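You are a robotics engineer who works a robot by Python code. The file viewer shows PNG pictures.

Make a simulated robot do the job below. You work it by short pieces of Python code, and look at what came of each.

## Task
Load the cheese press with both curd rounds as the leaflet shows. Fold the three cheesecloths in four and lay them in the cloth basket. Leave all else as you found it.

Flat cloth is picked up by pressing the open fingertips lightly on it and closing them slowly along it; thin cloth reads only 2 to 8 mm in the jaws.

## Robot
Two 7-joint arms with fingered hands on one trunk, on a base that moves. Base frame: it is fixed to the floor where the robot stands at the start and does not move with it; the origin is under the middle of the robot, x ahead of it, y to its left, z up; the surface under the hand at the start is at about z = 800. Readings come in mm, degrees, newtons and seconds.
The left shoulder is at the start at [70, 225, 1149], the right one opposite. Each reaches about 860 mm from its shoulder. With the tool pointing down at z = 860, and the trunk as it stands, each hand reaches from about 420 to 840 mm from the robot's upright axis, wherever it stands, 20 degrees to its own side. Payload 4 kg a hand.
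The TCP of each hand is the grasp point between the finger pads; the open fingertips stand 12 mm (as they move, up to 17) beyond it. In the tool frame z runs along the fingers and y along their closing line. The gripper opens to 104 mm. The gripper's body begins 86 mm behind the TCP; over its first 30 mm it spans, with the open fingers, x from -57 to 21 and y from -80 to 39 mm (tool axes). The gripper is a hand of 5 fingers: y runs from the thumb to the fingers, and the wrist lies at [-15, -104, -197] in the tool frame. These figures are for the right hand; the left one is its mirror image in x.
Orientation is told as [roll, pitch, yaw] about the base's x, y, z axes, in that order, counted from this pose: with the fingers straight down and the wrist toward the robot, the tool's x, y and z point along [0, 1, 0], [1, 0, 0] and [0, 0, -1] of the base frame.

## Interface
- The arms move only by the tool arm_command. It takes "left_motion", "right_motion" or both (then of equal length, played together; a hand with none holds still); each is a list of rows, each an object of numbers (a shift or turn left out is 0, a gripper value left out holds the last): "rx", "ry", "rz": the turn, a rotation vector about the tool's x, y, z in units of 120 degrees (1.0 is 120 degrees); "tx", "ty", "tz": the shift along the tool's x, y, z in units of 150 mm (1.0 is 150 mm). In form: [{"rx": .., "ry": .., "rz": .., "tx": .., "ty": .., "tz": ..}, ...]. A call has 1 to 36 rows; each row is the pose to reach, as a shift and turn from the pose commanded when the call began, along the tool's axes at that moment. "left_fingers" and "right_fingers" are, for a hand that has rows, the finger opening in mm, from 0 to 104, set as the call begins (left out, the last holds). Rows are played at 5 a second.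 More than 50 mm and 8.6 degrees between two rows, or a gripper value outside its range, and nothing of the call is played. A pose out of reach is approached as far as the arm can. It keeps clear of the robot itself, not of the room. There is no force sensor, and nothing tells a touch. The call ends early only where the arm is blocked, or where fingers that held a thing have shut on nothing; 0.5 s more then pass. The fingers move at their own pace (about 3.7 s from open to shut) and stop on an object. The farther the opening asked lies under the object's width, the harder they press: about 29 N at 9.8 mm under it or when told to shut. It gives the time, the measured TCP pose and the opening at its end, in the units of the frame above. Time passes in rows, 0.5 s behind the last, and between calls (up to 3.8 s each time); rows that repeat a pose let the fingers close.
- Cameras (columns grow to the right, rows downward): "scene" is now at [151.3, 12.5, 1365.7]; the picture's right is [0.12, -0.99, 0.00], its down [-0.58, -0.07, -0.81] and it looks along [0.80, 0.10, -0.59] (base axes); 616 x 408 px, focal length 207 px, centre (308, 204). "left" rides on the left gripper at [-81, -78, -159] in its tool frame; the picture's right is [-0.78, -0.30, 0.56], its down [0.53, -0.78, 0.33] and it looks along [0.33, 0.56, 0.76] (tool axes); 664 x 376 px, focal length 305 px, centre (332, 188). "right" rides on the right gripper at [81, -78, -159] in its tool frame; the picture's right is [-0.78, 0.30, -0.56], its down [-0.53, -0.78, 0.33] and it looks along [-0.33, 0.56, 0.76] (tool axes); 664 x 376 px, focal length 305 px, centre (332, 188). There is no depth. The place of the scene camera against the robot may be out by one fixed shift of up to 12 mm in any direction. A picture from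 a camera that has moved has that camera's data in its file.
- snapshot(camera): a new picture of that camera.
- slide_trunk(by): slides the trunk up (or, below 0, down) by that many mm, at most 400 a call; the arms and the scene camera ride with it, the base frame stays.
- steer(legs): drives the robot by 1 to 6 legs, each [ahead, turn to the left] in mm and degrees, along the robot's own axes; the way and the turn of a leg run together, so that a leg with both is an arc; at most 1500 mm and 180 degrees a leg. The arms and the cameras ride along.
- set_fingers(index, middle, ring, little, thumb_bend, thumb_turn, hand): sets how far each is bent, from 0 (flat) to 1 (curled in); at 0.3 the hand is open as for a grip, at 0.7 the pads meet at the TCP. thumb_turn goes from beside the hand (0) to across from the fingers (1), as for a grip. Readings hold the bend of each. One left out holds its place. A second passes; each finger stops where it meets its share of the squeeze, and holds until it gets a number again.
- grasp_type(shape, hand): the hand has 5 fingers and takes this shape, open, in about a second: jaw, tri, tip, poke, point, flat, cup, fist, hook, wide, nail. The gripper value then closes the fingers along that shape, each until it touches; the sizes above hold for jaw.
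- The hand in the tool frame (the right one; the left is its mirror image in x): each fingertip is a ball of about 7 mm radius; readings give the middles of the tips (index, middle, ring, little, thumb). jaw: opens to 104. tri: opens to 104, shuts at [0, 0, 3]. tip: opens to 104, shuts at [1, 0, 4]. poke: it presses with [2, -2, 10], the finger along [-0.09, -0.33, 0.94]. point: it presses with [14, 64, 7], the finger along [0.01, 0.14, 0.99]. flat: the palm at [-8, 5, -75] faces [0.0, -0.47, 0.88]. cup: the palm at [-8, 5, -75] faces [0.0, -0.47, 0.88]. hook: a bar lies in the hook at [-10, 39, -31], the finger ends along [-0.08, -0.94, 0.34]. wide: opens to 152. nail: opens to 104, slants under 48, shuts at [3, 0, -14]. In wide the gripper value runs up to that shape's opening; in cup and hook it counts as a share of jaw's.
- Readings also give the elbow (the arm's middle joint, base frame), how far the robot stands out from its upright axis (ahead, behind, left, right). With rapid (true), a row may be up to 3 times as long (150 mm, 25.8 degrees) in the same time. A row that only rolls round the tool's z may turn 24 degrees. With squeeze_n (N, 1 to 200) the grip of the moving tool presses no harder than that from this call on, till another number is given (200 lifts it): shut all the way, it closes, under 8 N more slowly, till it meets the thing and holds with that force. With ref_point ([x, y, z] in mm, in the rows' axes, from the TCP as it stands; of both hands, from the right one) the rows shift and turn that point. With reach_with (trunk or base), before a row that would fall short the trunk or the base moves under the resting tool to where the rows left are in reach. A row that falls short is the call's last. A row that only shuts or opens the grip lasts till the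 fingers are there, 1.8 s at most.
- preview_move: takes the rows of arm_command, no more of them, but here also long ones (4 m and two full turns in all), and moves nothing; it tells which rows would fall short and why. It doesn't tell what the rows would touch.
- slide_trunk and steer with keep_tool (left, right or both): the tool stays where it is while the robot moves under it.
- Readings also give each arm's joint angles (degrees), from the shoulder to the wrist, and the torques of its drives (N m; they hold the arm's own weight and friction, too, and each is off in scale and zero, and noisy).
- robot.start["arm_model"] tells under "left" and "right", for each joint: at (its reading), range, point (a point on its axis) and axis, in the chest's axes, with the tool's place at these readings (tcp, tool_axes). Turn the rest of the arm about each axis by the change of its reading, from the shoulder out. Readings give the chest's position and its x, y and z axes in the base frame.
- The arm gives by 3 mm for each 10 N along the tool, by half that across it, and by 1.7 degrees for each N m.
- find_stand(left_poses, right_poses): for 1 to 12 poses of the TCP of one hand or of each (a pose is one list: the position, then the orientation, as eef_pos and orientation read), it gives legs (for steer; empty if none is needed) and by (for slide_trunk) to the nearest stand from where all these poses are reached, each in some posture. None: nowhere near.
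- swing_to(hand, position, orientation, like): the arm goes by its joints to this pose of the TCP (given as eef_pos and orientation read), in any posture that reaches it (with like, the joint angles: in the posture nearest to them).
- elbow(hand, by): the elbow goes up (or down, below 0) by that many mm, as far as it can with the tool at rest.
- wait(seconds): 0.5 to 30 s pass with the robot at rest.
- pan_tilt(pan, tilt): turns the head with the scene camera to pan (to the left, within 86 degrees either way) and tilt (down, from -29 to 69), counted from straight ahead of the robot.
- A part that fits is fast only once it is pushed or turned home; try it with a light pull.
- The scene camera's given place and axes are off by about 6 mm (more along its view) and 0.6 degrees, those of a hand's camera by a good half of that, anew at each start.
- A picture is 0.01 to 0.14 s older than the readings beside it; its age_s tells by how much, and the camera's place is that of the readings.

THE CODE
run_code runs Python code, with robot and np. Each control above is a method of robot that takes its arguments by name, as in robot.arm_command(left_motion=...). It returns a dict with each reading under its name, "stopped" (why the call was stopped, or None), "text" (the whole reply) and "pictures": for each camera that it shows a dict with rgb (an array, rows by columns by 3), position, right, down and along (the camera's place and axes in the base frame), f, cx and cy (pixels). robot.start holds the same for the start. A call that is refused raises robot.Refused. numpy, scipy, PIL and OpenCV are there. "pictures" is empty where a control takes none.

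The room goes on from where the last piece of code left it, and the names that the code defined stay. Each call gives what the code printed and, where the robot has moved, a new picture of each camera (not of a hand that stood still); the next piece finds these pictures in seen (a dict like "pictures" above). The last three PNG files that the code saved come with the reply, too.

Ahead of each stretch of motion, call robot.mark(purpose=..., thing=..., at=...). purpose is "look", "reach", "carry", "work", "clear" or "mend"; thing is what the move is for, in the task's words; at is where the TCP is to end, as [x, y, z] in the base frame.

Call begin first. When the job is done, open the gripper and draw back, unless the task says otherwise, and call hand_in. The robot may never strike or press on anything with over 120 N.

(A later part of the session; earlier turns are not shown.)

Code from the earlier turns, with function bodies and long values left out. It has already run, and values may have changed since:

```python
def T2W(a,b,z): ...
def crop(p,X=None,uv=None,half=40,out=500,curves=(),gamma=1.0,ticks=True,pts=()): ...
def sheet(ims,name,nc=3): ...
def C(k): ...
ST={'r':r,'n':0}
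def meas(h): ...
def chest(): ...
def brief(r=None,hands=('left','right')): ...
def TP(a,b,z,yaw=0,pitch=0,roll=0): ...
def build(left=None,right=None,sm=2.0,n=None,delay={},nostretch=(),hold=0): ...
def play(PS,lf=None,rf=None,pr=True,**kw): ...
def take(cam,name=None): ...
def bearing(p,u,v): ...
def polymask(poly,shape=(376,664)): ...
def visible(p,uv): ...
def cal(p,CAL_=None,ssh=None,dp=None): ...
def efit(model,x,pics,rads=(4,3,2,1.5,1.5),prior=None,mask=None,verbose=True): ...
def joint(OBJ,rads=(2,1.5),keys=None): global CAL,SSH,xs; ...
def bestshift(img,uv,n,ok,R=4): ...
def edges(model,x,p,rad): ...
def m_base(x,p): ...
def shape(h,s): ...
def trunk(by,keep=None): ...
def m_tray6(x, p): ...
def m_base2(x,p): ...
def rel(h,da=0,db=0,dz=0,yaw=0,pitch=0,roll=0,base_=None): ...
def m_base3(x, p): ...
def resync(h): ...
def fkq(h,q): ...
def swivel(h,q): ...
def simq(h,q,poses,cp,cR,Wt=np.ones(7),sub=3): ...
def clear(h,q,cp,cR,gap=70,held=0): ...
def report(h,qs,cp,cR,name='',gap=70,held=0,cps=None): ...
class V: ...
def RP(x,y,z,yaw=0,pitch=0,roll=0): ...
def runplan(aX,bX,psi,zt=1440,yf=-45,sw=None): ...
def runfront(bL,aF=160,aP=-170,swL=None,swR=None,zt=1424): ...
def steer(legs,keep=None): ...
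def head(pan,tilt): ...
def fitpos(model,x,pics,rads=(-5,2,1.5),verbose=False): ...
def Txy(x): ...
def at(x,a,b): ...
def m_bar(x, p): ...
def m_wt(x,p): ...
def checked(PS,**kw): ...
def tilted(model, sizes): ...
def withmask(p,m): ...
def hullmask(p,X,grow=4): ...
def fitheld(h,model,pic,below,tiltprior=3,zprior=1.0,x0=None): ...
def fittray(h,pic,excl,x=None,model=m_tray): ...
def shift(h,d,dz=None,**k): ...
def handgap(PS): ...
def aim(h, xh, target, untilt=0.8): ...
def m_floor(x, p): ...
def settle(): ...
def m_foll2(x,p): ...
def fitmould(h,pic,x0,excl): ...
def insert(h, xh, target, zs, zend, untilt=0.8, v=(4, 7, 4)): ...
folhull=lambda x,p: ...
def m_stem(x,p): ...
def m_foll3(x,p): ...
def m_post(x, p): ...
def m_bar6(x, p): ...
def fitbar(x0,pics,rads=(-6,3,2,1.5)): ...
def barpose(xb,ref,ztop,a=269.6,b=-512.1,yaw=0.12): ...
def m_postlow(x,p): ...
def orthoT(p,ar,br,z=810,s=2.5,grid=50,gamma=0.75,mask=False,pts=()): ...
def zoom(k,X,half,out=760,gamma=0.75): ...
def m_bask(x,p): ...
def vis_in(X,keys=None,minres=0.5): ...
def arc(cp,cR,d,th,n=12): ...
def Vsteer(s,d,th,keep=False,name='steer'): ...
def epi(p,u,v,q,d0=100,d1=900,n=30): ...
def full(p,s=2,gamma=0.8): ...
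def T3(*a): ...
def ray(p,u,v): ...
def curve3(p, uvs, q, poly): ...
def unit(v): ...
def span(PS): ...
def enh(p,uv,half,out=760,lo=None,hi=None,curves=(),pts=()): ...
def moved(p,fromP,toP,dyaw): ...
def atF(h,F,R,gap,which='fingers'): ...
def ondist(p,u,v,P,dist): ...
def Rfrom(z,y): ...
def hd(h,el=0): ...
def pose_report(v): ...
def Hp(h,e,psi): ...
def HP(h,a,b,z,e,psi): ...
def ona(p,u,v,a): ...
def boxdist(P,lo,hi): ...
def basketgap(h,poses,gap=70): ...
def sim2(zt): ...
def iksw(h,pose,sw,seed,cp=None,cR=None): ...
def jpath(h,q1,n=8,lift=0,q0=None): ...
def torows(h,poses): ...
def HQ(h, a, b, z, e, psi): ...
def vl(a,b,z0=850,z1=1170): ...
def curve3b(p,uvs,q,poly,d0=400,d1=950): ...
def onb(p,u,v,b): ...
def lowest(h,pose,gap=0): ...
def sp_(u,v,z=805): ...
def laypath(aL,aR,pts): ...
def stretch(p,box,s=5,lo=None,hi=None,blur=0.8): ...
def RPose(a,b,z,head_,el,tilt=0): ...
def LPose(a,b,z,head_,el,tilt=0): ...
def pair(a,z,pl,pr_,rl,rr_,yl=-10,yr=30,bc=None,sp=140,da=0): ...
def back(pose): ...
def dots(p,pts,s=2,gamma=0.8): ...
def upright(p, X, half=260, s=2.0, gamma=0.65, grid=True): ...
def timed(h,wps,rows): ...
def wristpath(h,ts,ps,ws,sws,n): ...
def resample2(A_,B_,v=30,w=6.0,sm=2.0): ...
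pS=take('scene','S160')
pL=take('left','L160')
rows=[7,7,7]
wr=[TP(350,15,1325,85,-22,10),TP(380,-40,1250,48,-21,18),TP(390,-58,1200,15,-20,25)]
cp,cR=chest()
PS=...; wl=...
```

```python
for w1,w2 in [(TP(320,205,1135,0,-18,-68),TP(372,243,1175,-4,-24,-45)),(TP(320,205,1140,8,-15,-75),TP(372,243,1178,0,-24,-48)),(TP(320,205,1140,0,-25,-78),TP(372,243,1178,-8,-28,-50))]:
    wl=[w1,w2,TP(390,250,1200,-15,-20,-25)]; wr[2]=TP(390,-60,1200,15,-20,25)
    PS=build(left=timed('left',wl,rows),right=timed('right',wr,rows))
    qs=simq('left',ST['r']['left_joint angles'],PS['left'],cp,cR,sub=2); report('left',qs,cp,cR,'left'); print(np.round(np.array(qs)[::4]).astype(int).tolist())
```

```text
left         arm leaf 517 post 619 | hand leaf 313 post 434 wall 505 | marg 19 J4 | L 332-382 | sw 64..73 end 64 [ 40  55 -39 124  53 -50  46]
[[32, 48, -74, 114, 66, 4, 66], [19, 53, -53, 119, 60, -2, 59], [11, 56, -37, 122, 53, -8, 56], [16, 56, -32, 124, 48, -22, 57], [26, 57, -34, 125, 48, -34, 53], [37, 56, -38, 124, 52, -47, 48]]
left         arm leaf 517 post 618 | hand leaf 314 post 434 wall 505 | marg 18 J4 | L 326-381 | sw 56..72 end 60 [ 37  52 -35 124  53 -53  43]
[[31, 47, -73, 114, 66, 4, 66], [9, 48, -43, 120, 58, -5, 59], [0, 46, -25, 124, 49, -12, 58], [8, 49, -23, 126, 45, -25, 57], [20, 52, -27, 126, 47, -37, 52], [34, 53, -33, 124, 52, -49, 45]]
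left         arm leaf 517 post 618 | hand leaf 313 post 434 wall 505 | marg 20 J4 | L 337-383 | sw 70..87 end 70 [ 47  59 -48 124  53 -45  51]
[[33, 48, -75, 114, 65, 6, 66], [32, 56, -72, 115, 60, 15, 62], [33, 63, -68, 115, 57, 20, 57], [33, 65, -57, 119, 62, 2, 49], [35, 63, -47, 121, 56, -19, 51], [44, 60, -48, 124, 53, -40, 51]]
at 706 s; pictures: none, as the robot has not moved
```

```python
wl=[TP(320,205,1135,-1,-18,-68),TP(372,243,1175,-6,-23,-45),TP(390,252,1200,-15,-20,-25)]; wr[2]=TP(390,-60,1200,15,-20,25)
PS=build(left=timed('left',wl,rows),right=timed('right',wr,rows)); print(np.round([np.linalg.norm(a[0]-b[0]) for a,b in zip(PS['left'],PS['right'])]))
robot.mark(purpose='work',thing='pink cheesecloth',at=list(map(float,T2W(390,252,1200))))
checked(PS); print(ST['r']['left_fingertips'],ST['r']['right_fingertips'])
```

```text
[290. 283. 275. 269. 265. 264. 266. 268. 269. 269. 270. 274. 279. 285.
 291. 294. 296. 299. 301. 304. 308. 311. 312.]
left(23)     arm leaf 517 post 619 | hand leaf 313 post 434 wall 505 | marg 20 J4 | L 336-382 | sw 66..73 end 66 [ 42  57 -42 124  53 -48  47]
right(23)    arm leaf 340 post 296 | hand leaf 188 post 310 wall 455 | marg 11 J6 | L 345-543 | sw 61..85 end 85 [ 64  72 -70 122  62 -31  49]
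t 711.2 chest [-161.4, 86.2, 1371.6] hd 12.91
left T [ 390.   251.6 1200.1] oriT [-25.  -19.9 -15.1] err [ 0.  -0.4  0.1] gap 0.0 q [ 42  56 -41 124  54 -49  47] elbT [  71  612 1238]
right T [ 390.5  -60.  1200. ] oriT [ 25.2 -20.2  15. ] err [0.5 0.  0. ] gap 0.0 q [ 64  72 -69 122  62 -30  48] elbT [  43 -414 1325]
[[-10.8, -0.6, 2.8], [8.4, 4.6, 4.5], [26.7, -4.0, -65.5], [36.7, -4.9, -69.8], [2.1, -3.9, 4.2]] [[9.5, 4.4, 4.8], [-10.4, -10.2, -0.8], [-25.0, -4.7, -66.6], [-36.7, -4.4, -70.3], [1.0, -0.4, 1.7]]
at 711 s; pictures: scene, right, left
```

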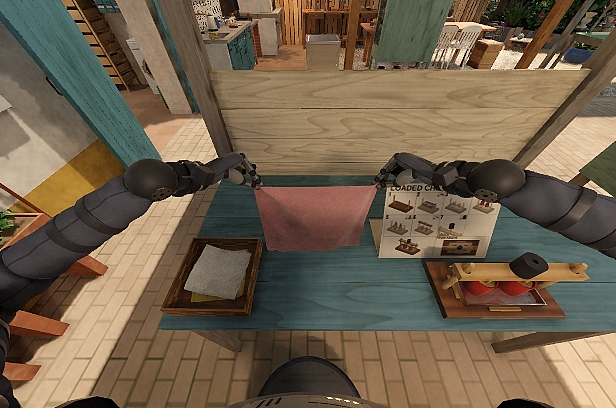

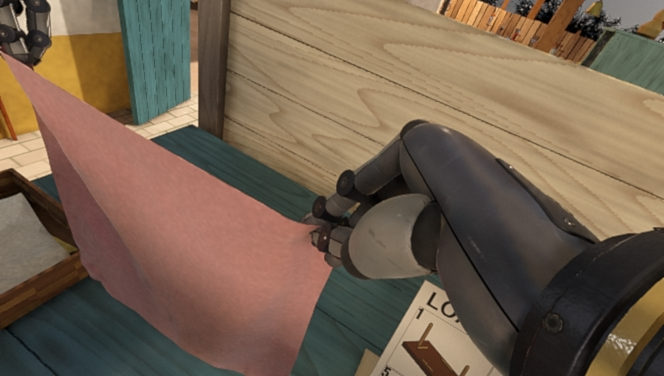

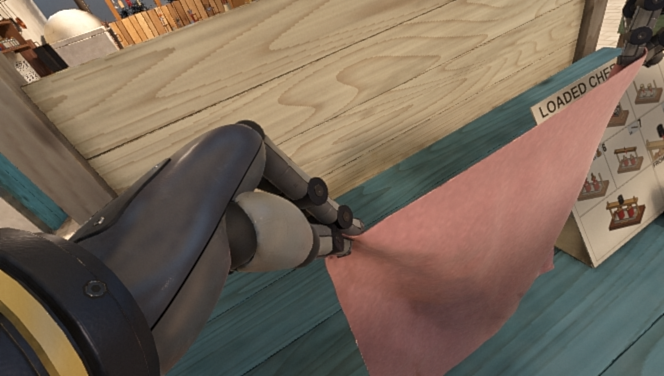

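```python
pS=take('scene','S161'); pL=take('left','L161'); pR=take('right','R161')
crop(pS,uv=(315,215),half=100,out=1200,gamma=0.7).save('a.png'); full(pL,2,0.65).save('b.png'); full(pR,2,0.65).save('c.png')
```

```text
at 712 s; pictures: a.png, b.png, c.png
```

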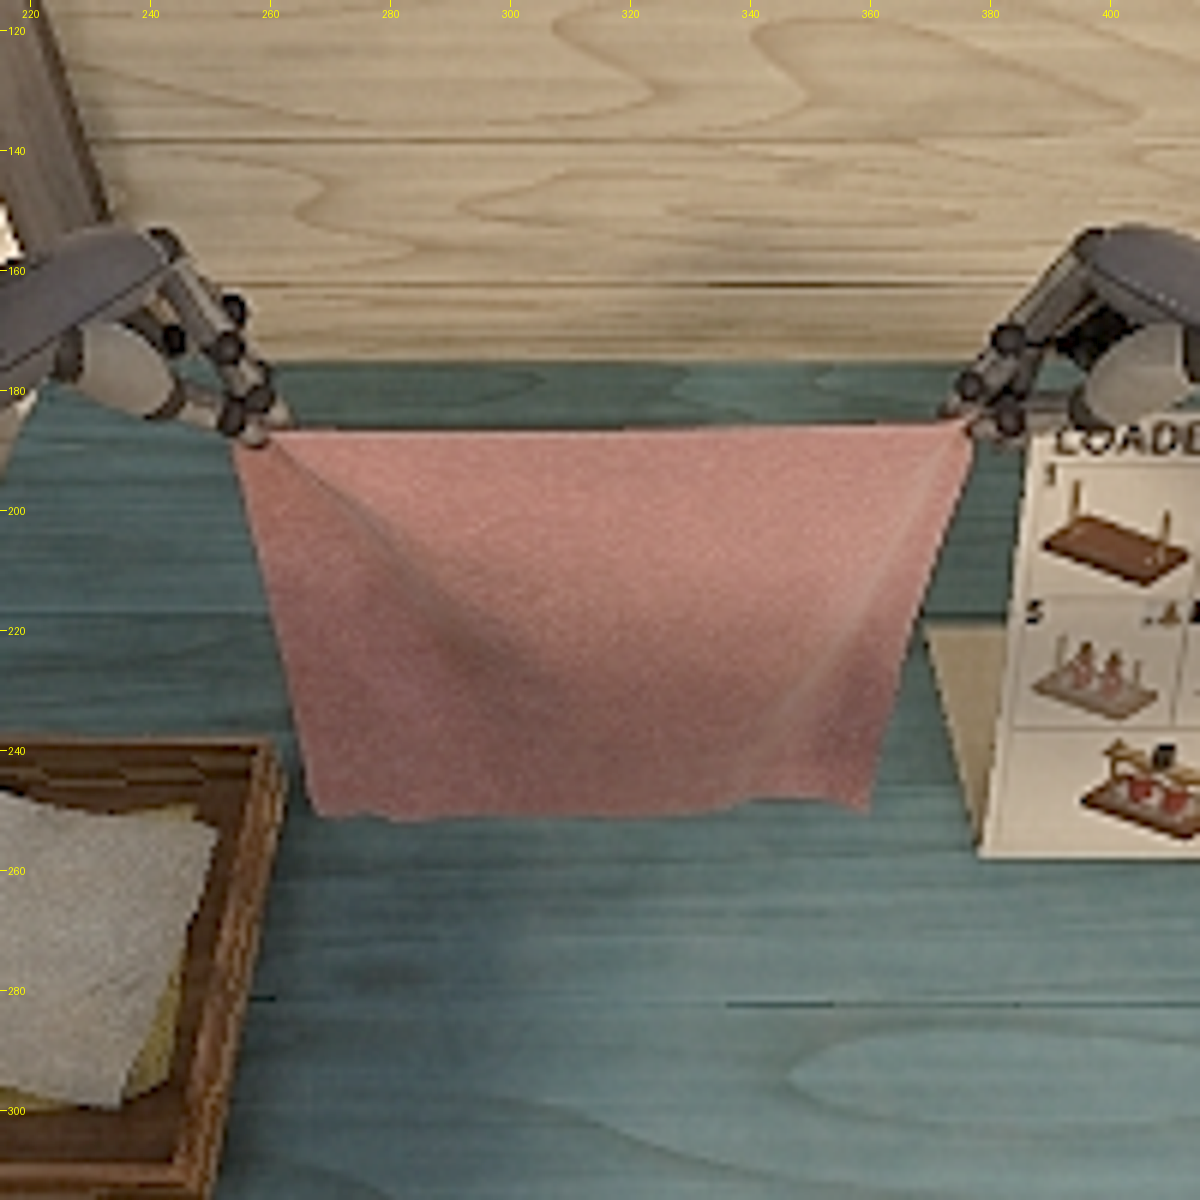

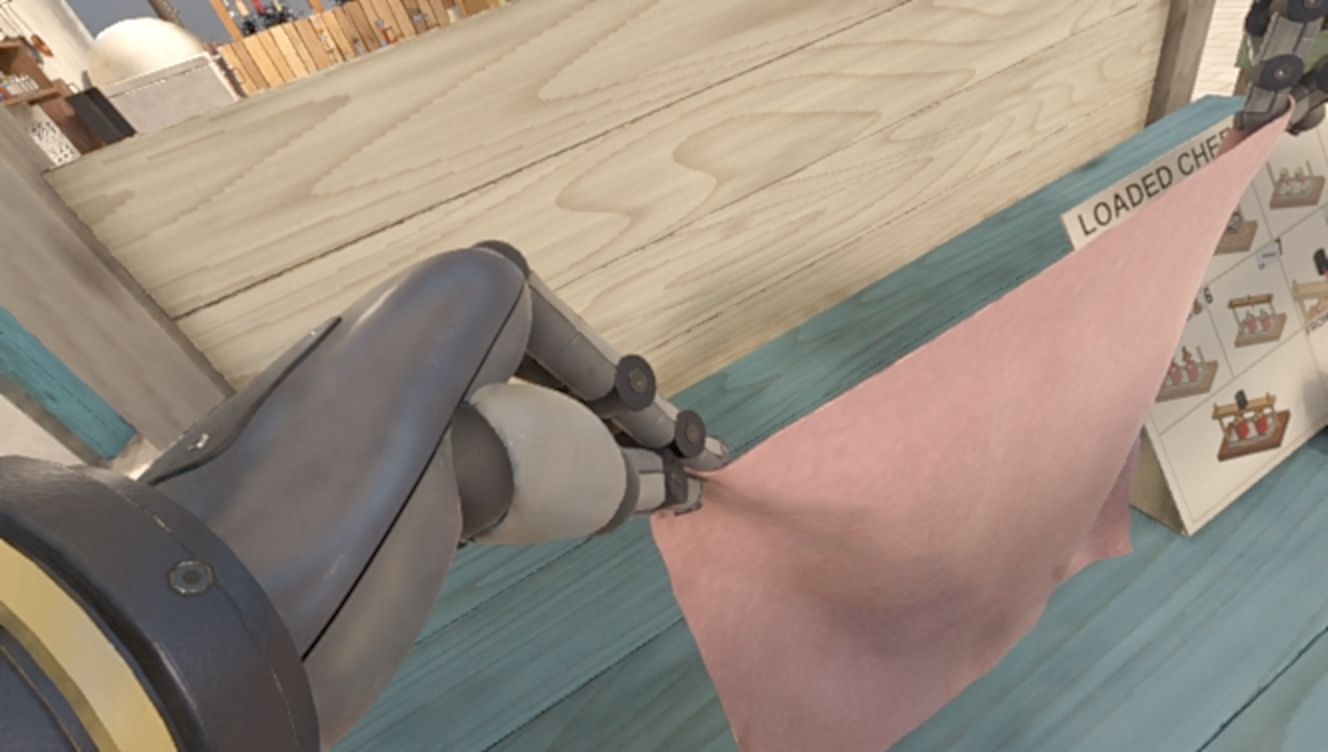

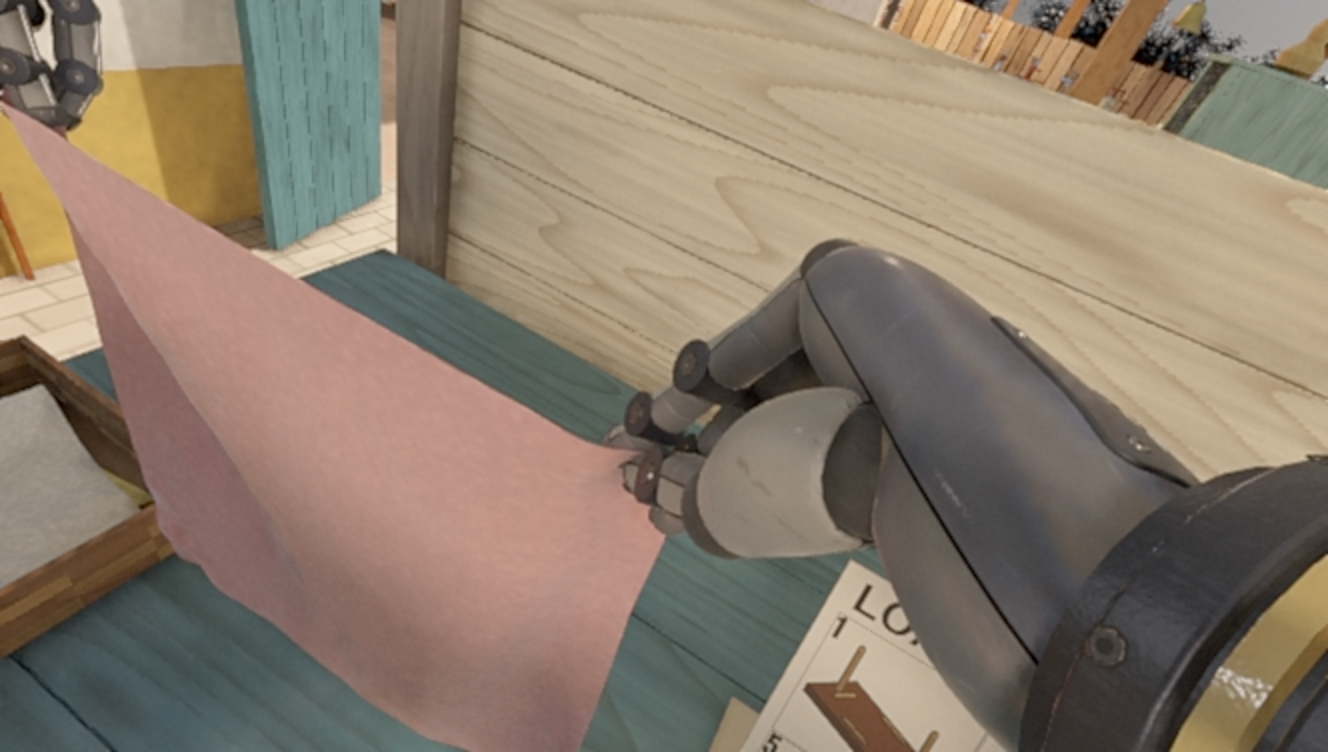

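```python
import linecache,re
keys=[k for k in linecache.cache if re.match(r'code\d+$',str(k))]
keys.sort(key=lambda k:int(k[4:])); print(len(keys),keys[:3],keys[-3:])
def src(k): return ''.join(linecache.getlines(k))
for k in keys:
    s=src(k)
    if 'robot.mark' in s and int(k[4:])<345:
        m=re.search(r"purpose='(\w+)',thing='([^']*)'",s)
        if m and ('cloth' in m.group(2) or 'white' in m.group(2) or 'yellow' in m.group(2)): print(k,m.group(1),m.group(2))
```

```text
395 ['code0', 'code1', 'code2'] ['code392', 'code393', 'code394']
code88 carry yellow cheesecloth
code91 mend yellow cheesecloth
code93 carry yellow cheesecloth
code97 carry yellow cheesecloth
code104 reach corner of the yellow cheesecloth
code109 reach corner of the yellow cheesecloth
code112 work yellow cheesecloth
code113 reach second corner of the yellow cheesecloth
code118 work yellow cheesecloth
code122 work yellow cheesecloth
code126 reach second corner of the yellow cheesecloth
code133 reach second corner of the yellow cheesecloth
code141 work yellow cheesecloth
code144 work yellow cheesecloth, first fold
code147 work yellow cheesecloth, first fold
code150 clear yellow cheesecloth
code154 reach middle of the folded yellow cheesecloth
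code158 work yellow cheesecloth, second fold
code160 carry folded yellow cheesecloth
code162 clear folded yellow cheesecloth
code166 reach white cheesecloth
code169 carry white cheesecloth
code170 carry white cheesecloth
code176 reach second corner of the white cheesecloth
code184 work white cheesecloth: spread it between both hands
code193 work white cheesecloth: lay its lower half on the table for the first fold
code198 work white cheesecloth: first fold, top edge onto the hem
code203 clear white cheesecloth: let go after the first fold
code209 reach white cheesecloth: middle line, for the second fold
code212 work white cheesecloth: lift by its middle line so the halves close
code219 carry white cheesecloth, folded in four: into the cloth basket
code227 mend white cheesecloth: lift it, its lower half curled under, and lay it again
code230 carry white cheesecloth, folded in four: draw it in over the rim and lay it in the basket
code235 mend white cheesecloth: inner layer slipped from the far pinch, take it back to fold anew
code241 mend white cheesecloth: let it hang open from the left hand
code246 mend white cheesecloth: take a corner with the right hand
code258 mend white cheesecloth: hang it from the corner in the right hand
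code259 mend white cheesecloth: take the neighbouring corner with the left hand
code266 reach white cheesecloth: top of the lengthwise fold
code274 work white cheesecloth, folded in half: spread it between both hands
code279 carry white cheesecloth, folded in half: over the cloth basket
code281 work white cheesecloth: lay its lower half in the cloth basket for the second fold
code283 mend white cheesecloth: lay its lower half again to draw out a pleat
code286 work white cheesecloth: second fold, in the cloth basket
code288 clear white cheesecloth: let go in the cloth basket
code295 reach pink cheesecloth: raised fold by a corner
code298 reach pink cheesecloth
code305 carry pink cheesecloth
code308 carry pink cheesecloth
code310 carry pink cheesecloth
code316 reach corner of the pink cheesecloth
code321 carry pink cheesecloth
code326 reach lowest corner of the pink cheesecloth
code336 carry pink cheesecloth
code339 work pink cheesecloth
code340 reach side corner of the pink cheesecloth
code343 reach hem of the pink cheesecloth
at 712 s; pictures: none, as the robot has not moved
```

```python
S_,L_,R_=C('S161'),C('L161'),C('R161')
print('hem R',T3((S_,359.6,250.2),(L_,565.5,276.5))); print('hem L',T3((S_,267.3,251),(R_,80,263)))
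print('hem M',T3((S_,339,248.3),(L_,527,292)))
bL,bR=250,-61
def duo(a,z,pl,rl,yl=-15,yr=15,bl=bL,br=bR,da=0,dz=0): return TP(a+da,bl,z,yl,pl,-rl),TP(a-da,br,z+dz,yr,pl,rl)
way=[duo(392,1142,-18,23),duo(362,1122,-15,23),duo(200,965,0,20,-22,22)]
PS=build(left=[w[0]+(22,6) for w in way],right=[w[1]+(22,6) for w in way],sm=1.5)
print(len(PS['left']),span(PS),handgap(PS),basketgap('left',PS['left'],0))
cp,cR=chest(); Q={}
for h,v in PS.items():
    qs=simq(h,ST['r'][h+'_joint angles'],v,cp,cR,sub=2); report(h,qs,cp,cR,h); print(np.round(qs[::4]).astype(int).tolist()); Q[h]=qs[-1]
way2=[duo(275,915,9,9,-16,16),duo(330,850,16,0,-11,11),duo(340,822,18,-3,-10,10)]
for i,h in enumerate(('left','right')):
    v=V(h); v.q=Q[h]; v.go([w[i] for w in way2],h+' fold')
print(basketgap('left',[w[0] for w in way2],26),lowest('left',way2[-1][0]),lowest('right',way2[-1][1]))
```

```text
hem R (array([395.99, -72.9 , 856.  ]), np.float64(0.7))
hem L (array([384.11, 276.03, 882.57]), np.float64(4.2))
hem M (array([402.12,   4.12, 869.51]), np.float64(3.3))
17 [312. 312. 311. 311. 311. 311. 311. 311. 311. 311. 311. 311. 311. 311.
 311. 311. 311.] 247.42907297495634 95.7
left         arm leaf 596 post 691 | hand leaf 411 post 564 wall 503 | marg 12 J4 | L 302-347 | sw 66..77 end 77 [ 10  61 -54 131  27 -43  53]
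[[41, 56, -42, 123, 53, -48, 47], [34, 56, -45, 124, 45, -47, 49], [25, 59, -47, 129, 40, -46, 51], [17, 61, -51, 131, 33, -44, 52], [10, 61, -54, 131, 27, -43, 53]]
right        arm leaf 310 post 216 | hand leaf 153 post 205 wall 503 | marg 14 J4 | L 309-354 | sw 85..101 end 101 [ 33  74 -80 129  24 -28  65]
[[63, 72, -69, 122, 61, -31, 49], [56, 72, -72, 123, 50, -29, 55], [48, 74, -74, 127, 42, -29, 59], [40, 75, -78, 129, 32, -28, 62], [33, 74, -80, 129, 24, -28, 65]]
left fold (7) arm leaf 417 post 561 | hand leaf 337 post 478 wall 540 | marg 15 J4 | L 312-503 | sw 57..74 end 57 [ 31  27 -64  84  26 -66  42]
right fold (7) arm leaf 170 post 158 | hand leaf 54 post 202 wall 540 | marg 16 J4 | L 318-497 | sw 83..99 end 83 [ 46  37 -86  86  36 -55  52]
13.7 [808.7 813.2 813.3 845.  852.3 853.8] [808.7 813.2 813.3 845.  852.3 853.8]
at 712 s; pictures: none, as the robot has not moved
```

```python
way=[duo(390,1128,-18,23,dz=19),duo(360,1108,-15,23,dz=19),duo(192,950,0,20,-22,22,dz=19)]
PS=build(left=[w[0]+(21,6) for w in way],right=[w[1]+(21,6) for w in way],sm=1.5); print(span(PS))
robot.mark(purpose='work',thing='pink cheesecloth: lay its lower half on the table for the first fold',at=list(map(float,T2W(192,250,950))))
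checked(PS); print(ST['r']['left_fingertips'],ST['r']['right_fingertips'])
```

```text
[312. 312. 312. 311. 311. 311. 311. 311. 311. 311. 311. 311. 311. 311.
 311. 312. 312. 312.]
left(18)     arm leaf 593 post 690 | hand leaf 409 post 564 wall 504 | marg 14 J4 | L 307-349 | sw 66..77 end 77 [  8  60 -54 129  24 -41  53]
right(18)    arm leaf 315 post 223 | hand leaf 157 post 209 wall 504 | marg 12 J4 | L 301-352 | sw 85..102 end 102 [ 32  75 -80 131  22 -28  66]
t 715.6 chest [-161.2, 86.3, 1372.9] hd 12.91
left T [192.1 249.7 949.5] oriT [-20.2  -0.3 -21.8] err [ 0.1 -0.3 -0.5] gap 0.0 q [  6  60 -52 129  24 -41  52] elbT [ -39  622 1194]
right T [192.1 -60.8 969. ] oriT [20.3  0.  22.1] err [0.1 0.2 0. ] gap 0.0 q [ 31  75 -79 130  22 -28  66] elbT [ -11 -419 1287]
[[-10.8, -0.6, 2.8], [8.4, 4.6, 4.5], [26.7, -4.0, -65.5], [36.7, -4.9, -69.8], [2.1, -3.9, 4.2]] [[9.5, 4.4, 4.8], [-9.9, -8.6, -1.4], [-25.0, -4.7, -66.6], [-36.7, -4.4, -70.3], [2.4, 0.1, 1.9]]
at 716 s; pictures: scene, right, left
```

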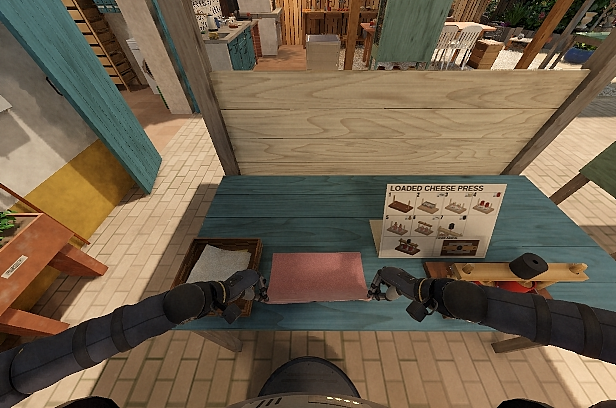

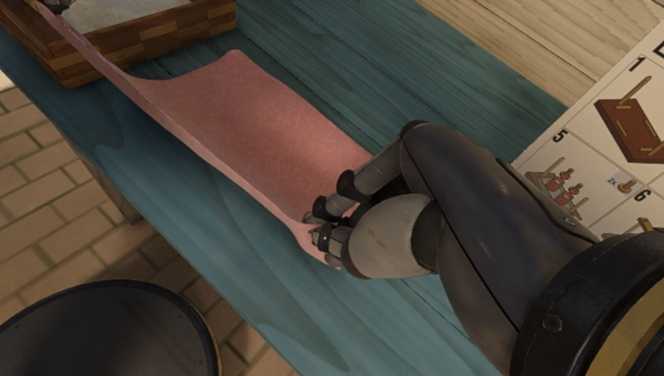

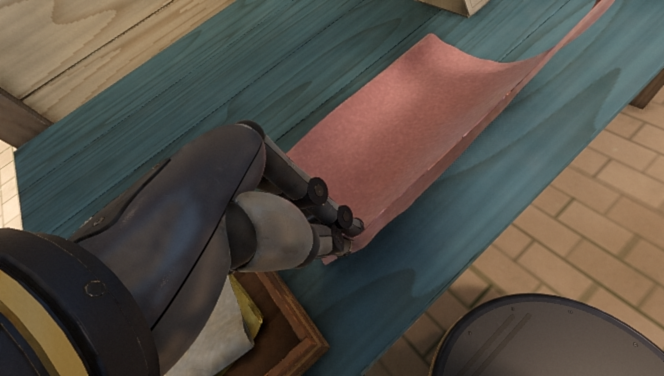

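```python
pS=take('scene','S162'); pL=take('left','L162'); pR=take('right','R162')
crop(pS,uv=(315,280),half=80,out=1200,gamma=0.75).save('a.png'); sheet([full(pL,1.45,0.7),full(pR,1.45,0.7)],'b.png',2)
sheet([orthoT(p,(150,450),(-130,320),z=803,s=2.1) for p in (pS,pL,pR)],'c.png',2)
```

```text
at 716 s; pictures: a.png, b.png, c.png
```

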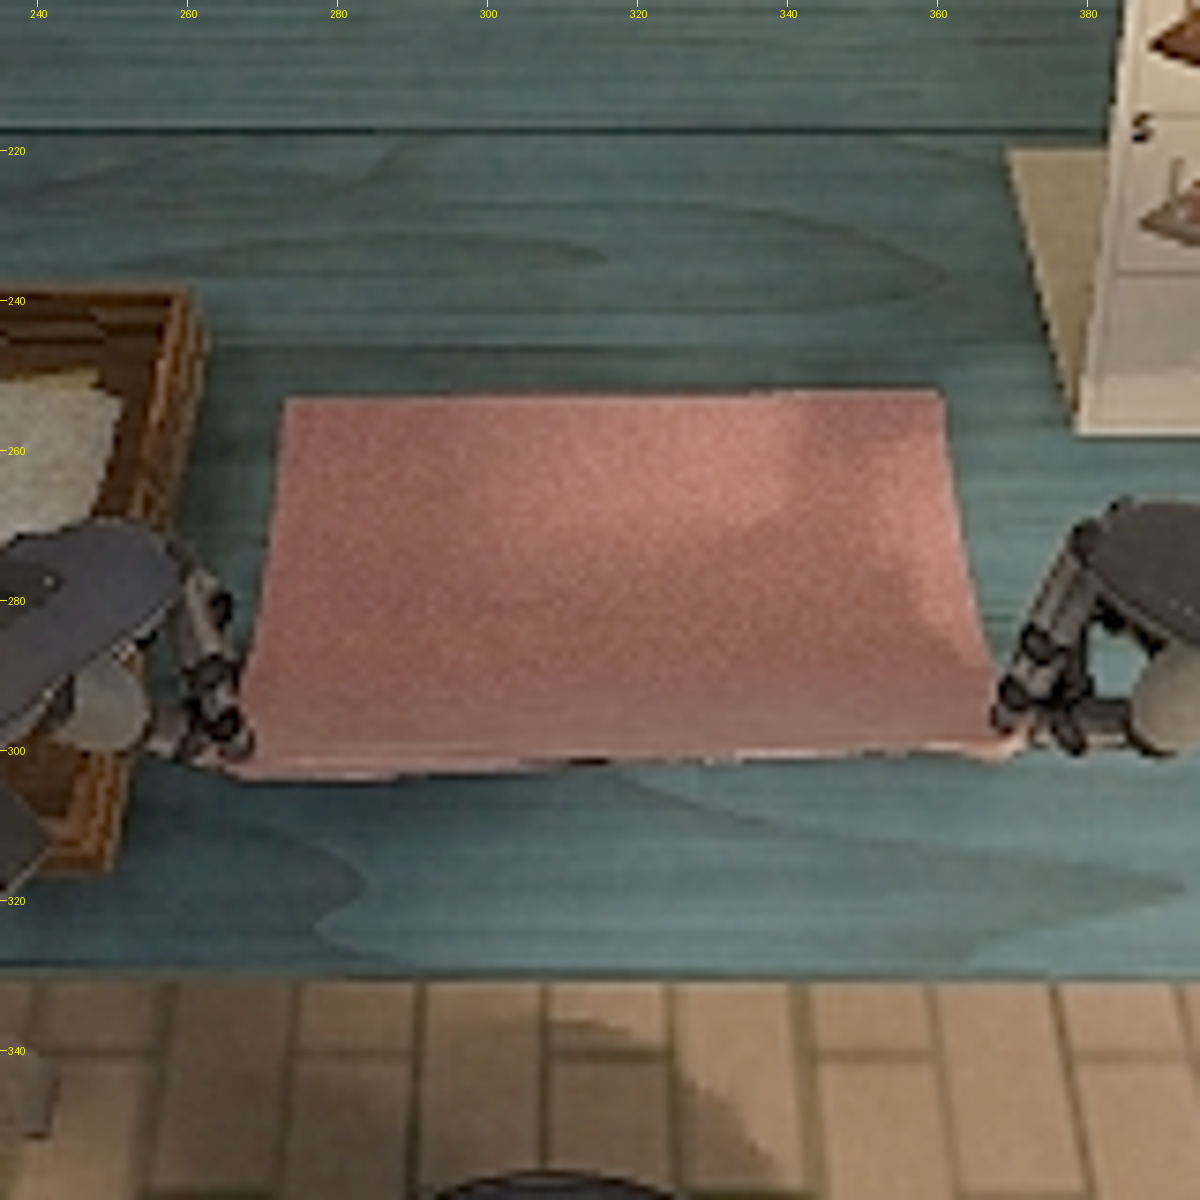

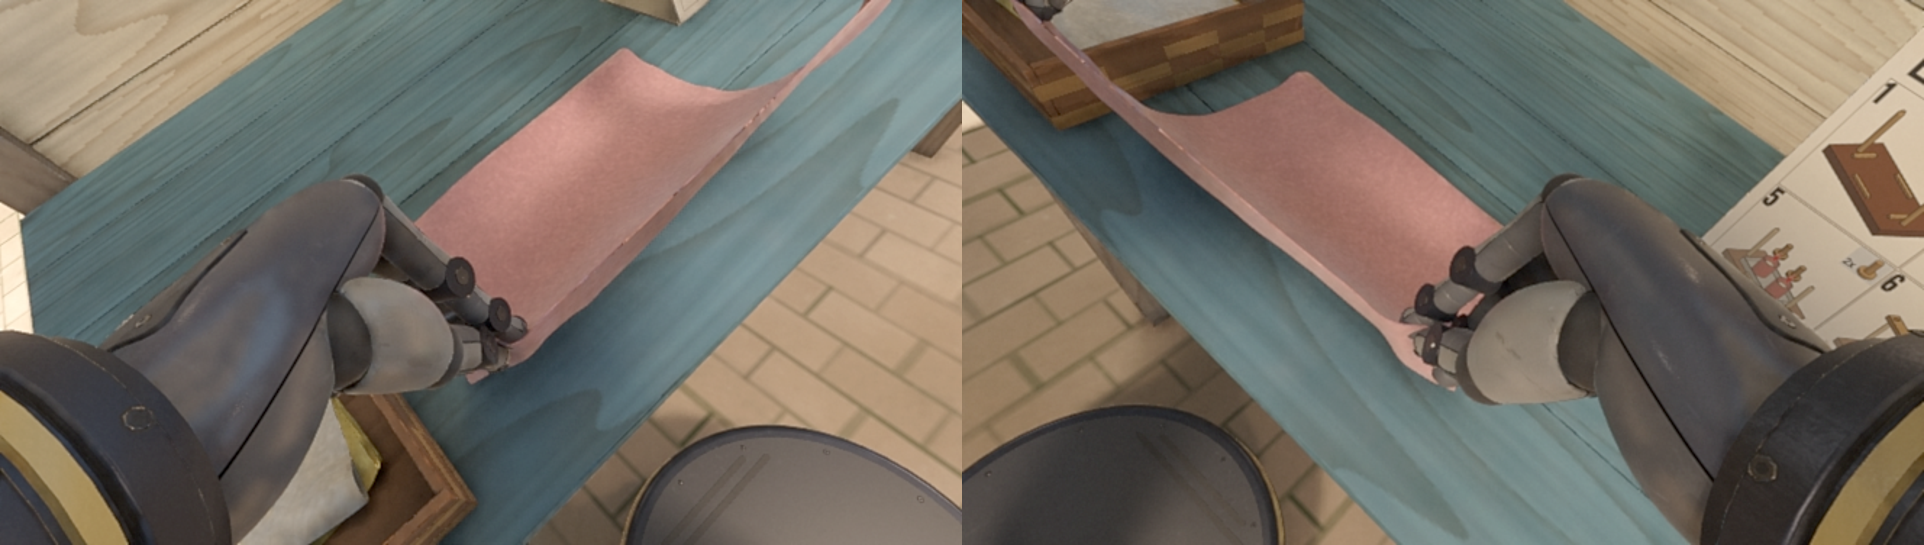

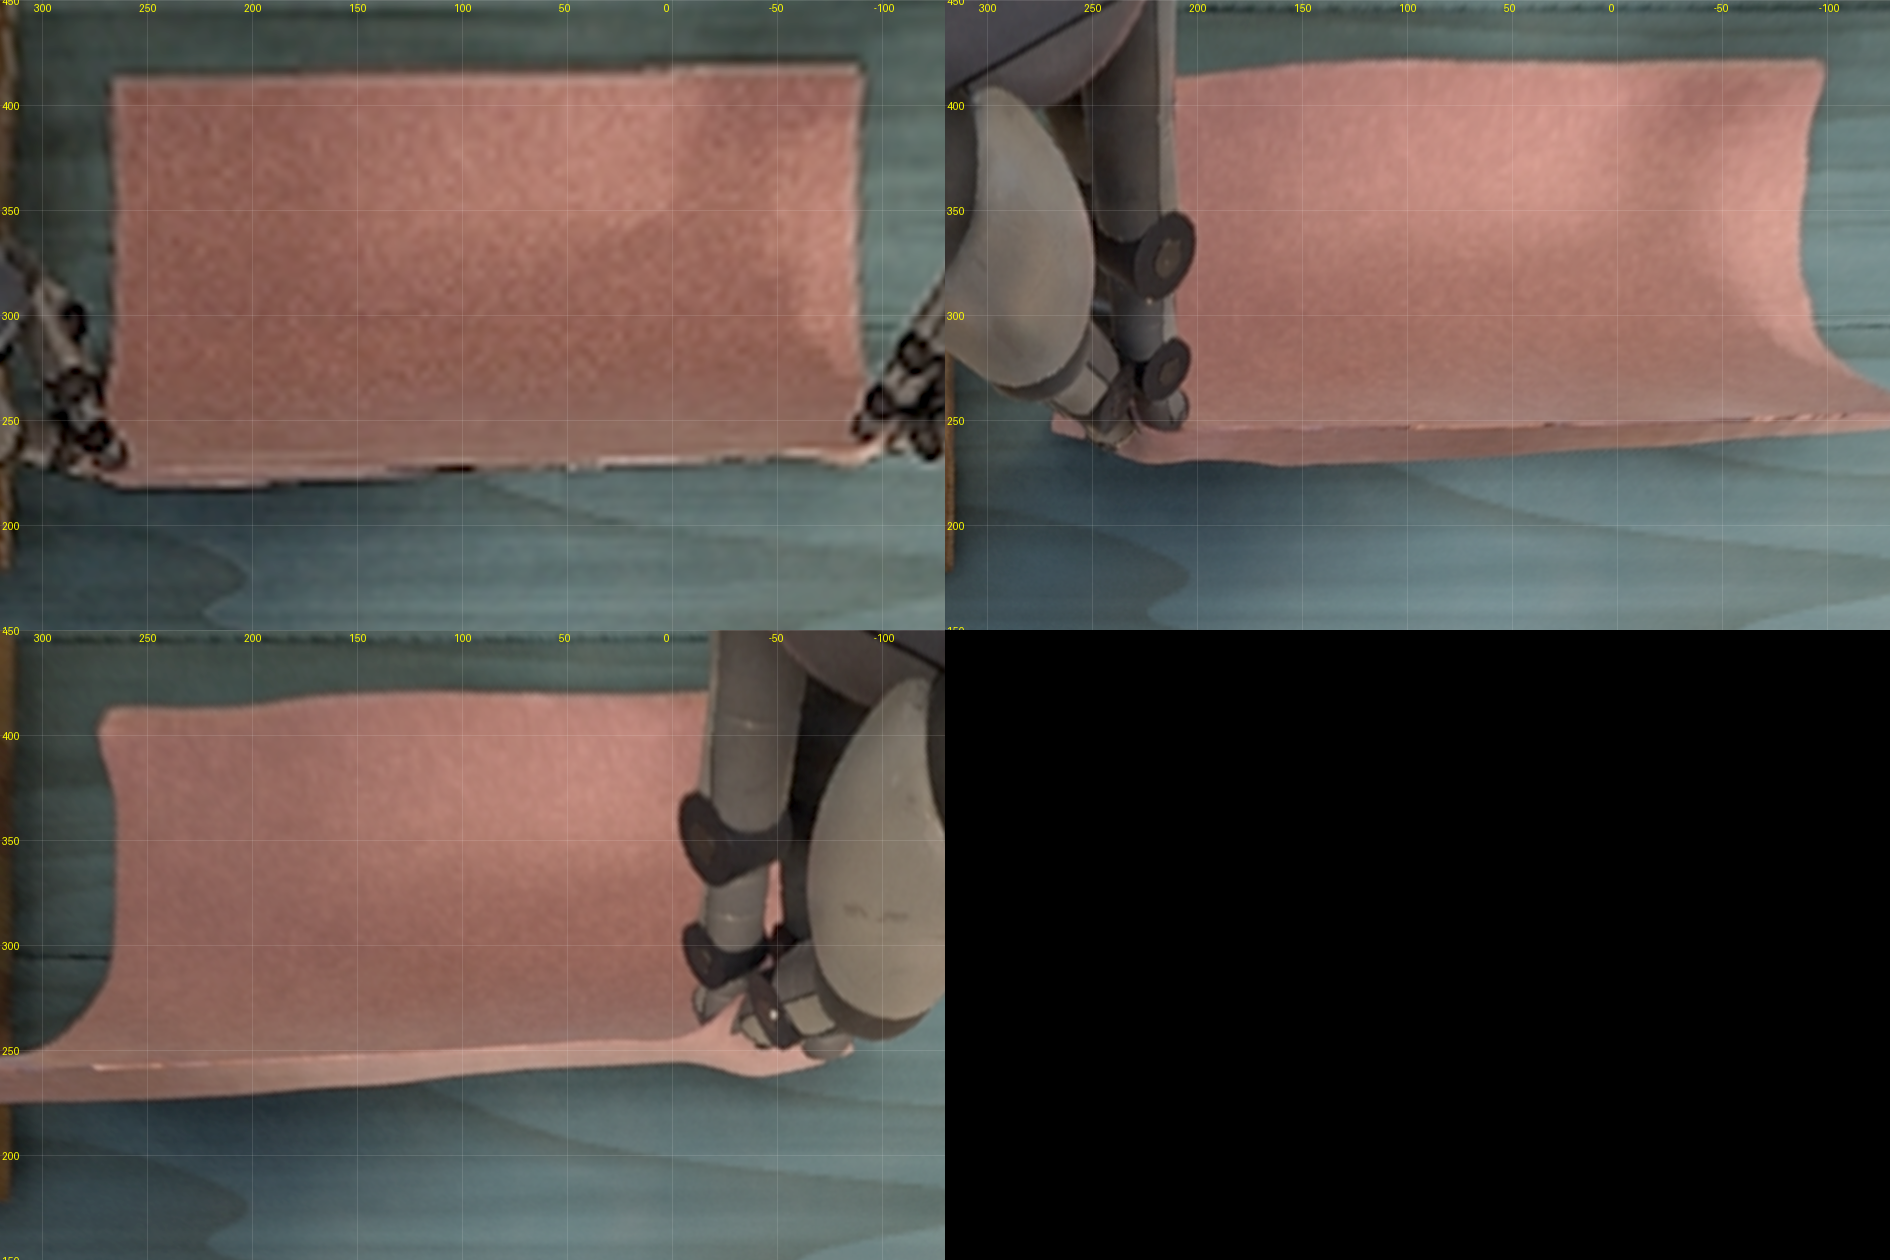

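```python
S_,L_,R_=C('S162'),C('L162'),C('R162')
sheet([crop(R_,uv=(190,65),half=70,out=900,gamma=0.7),crop(L_,uv=(480,55),half=70,out=900,gamma=0.7)],'a.png',2)
sheet([crop(R_,uv=(235,55),half=18,out=800,gamma=0.7),crop(L_,uv=(432,40),half=18,out=800,gamma=0.7)],'b.png',2)
def plen(p,uvs,b):
    P_=np.array([onb(p,u,v,b) for u,v in uvs]); print(np.round(P_).astype(int).tolist()); print(np.round(np.cumsum(np.linalg.norm(np.diff(P_,axis=0),axis=1))))
plen(R_,[(231,50),(222,56),(212,63),(195,70),(175,77),(155,80),(135,77),(120,68),(100,52),(75,30),(60,15)],265)
plen(L_,[(433,33),(440,40),(460,50),(480,58),(505,62),(525,60),(545,52),(560,41),(580,22),(600,2)],-88)
```

```text
[[394, 265, 811], [377, 265, 807], [357, 265, 803], [327, 265, 803], [294, 265, 806], [265, 265, 815], [242, 265, 831], [229, 265, 851], [216, 265, 878], [203, 265, 908], [197, 265, 925]]
[ 18.  38.  69. 102. 132. 160. 184. 214. 247. 265.]
[[406, -88, 814], [392, -88, 807], [355, -88, 803], [320, -88, 803], [283, -88, 812], [259, -88, 826], [240, -88, 845], [229, -88, 864], [218, -88, 889], [209, -88, 912]]
[ 16.  53.  88. 126. 154. 181. 202. 230. 255.]
at 716 s; pictures: a.png, b.png
```

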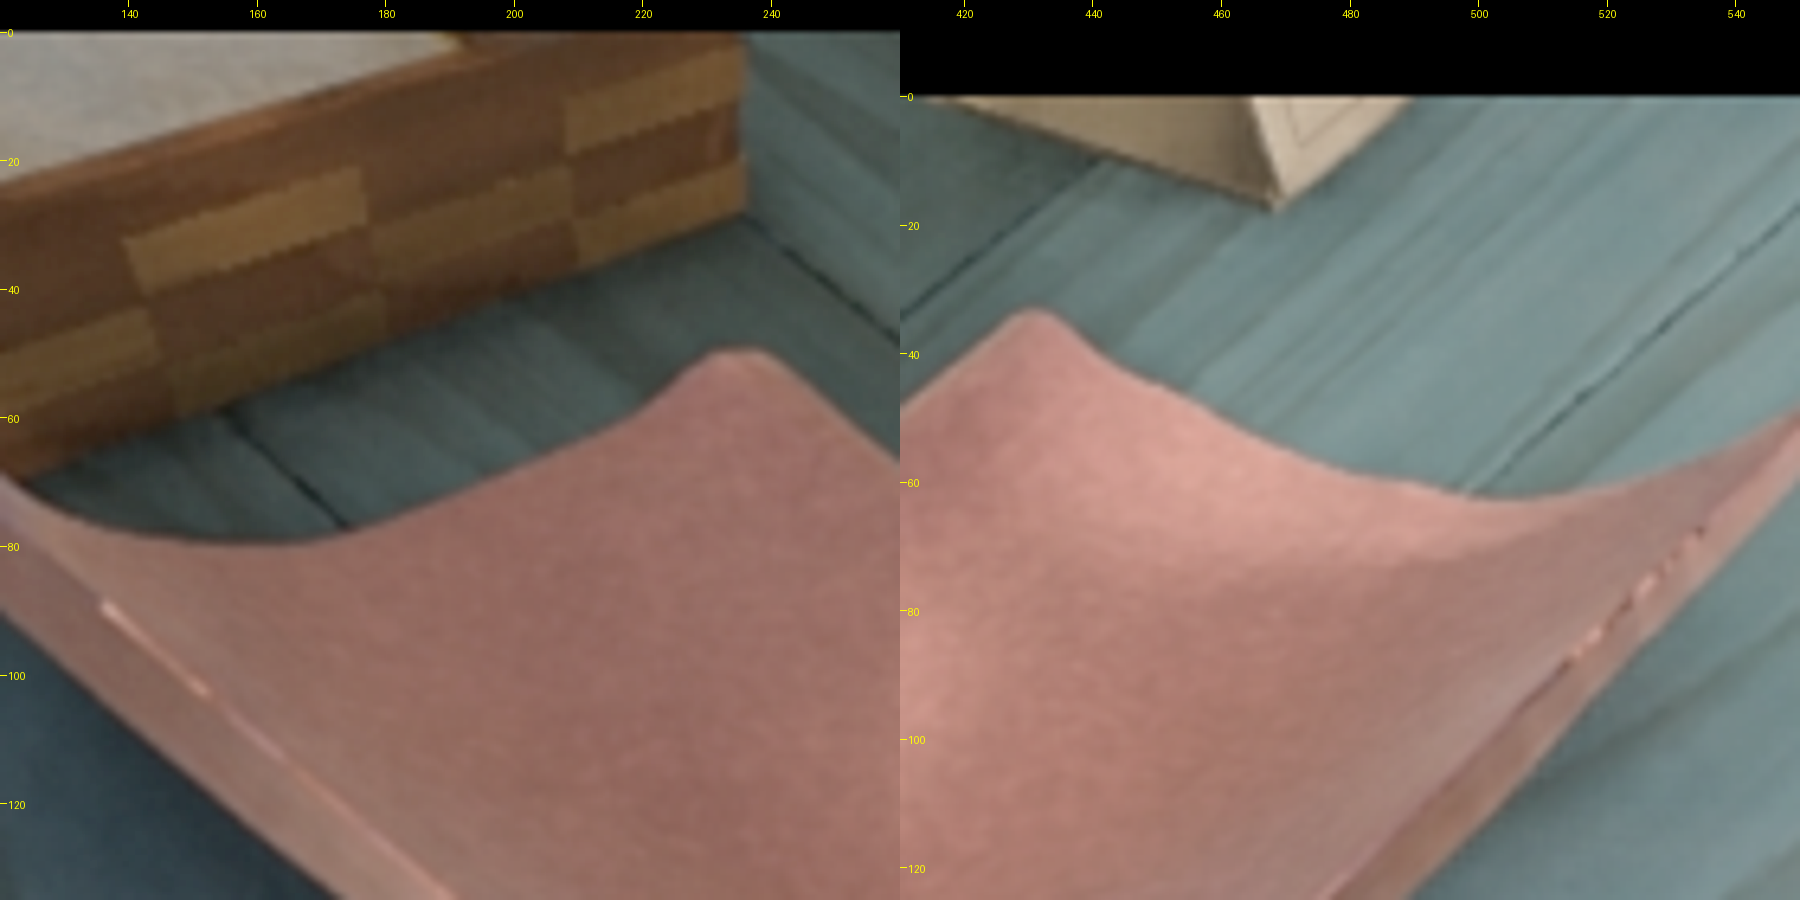

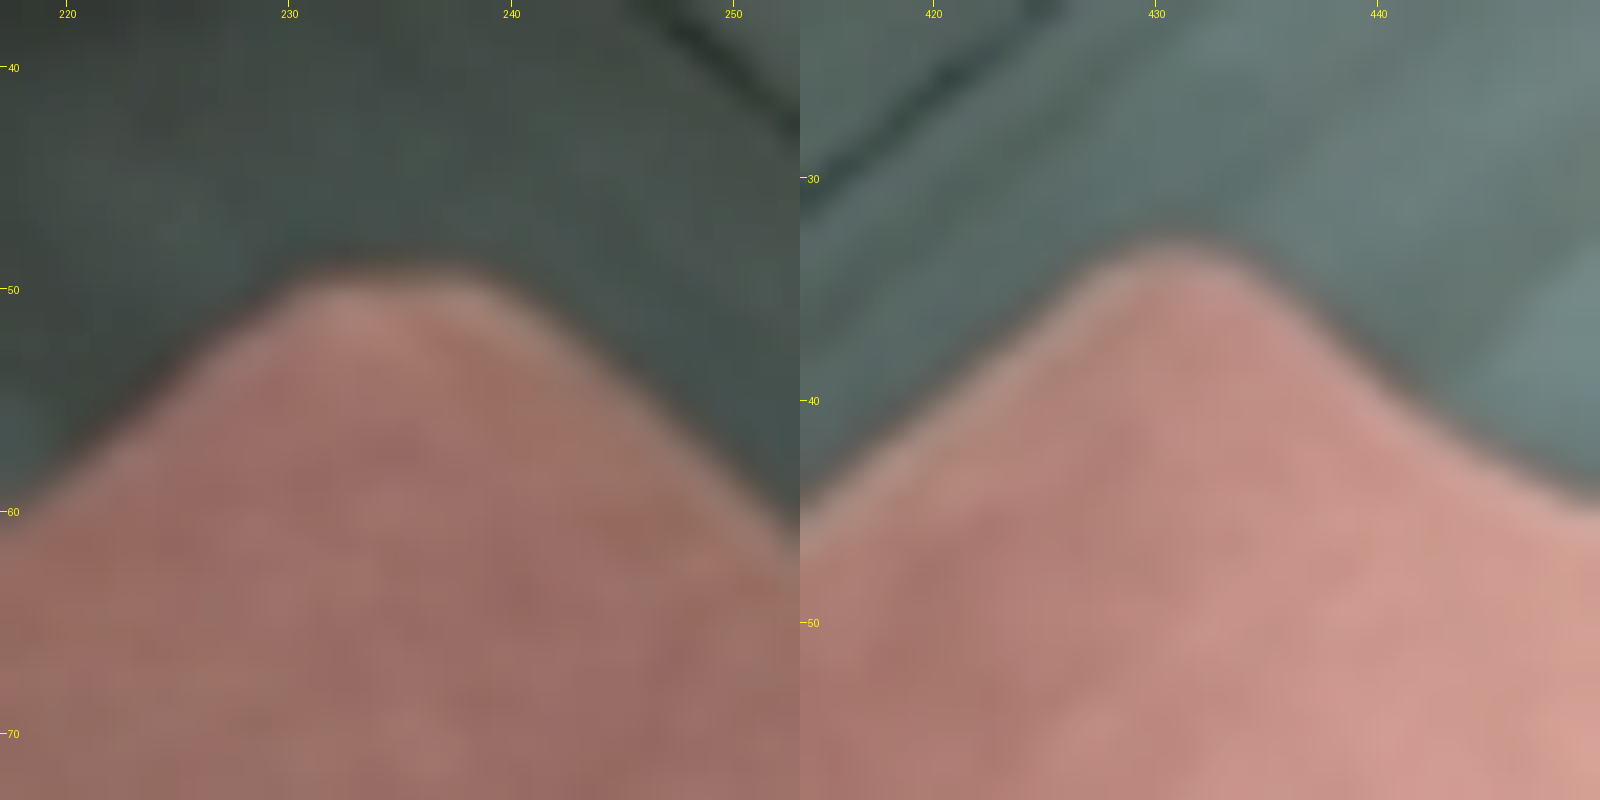

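```python
import inspect
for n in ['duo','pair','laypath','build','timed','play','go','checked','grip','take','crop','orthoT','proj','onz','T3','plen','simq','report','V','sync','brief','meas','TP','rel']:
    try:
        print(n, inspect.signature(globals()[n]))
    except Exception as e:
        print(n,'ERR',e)
brief(ST['r'])
take('scene','S163'); take('left','L163'); take('right','R163')
full('S163')
```

```text
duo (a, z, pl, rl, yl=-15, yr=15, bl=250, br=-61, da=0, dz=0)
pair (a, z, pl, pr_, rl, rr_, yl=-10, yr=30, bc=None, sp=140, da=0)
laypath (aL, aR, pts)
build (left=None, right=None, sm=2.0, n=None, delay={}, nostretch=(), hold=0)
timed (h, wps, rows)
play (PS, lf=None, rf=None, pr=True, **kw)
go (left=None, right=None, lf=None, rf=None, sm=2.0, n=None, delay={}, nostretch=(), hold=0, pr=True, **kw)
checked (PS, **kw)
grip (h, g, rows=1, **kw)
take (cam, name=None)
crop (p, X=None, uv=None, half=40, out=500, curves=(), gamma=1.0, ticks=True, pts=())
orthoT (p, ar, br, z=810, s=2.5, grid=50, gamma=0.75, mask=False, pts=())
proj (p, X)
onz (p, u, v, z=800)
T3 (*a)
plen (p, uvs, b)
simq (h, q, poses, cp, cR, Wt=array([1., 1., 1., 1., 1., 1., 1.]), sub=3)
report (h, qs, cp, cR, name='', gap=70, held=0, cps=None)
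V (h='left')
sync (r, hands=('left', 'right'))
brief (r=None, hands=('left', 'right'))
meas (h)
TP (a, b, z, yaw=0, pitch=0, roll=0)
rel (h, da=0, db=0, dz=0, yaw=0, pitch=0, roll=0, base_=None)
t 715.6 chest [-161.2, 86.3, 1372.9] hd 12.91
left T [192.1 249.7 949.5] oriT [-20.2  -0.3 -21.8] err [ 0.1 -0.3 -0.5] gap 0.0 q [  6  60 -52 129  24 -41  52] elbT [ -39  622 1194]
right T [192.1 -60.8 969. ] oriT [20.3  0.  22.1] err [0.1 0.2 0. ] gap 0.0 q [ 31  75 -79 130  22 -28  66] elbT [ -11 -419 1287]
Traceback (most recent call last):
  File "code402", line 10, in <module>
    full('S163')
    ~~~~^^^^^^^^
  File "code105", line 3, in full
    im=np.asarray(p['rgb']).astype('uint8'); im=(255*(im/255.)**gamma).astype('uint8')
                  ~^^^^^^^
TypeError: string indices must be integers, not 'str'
at 716 s; pictures: none, as the robot has not moved
```

```python
for nm in ['S163','L163','R163']:
    o=full(C(nm))
    print(type(o))
    try: o.save(nm+'.png')
    except Exception as e: print(e)
```

```text
<class 'PIL.Image.Image'>
<class 'PIL.Image.Image'>
<class 'PIL.Image.Image'>
at 716 s; pictures: S163.png, L163.png, R163.png
```

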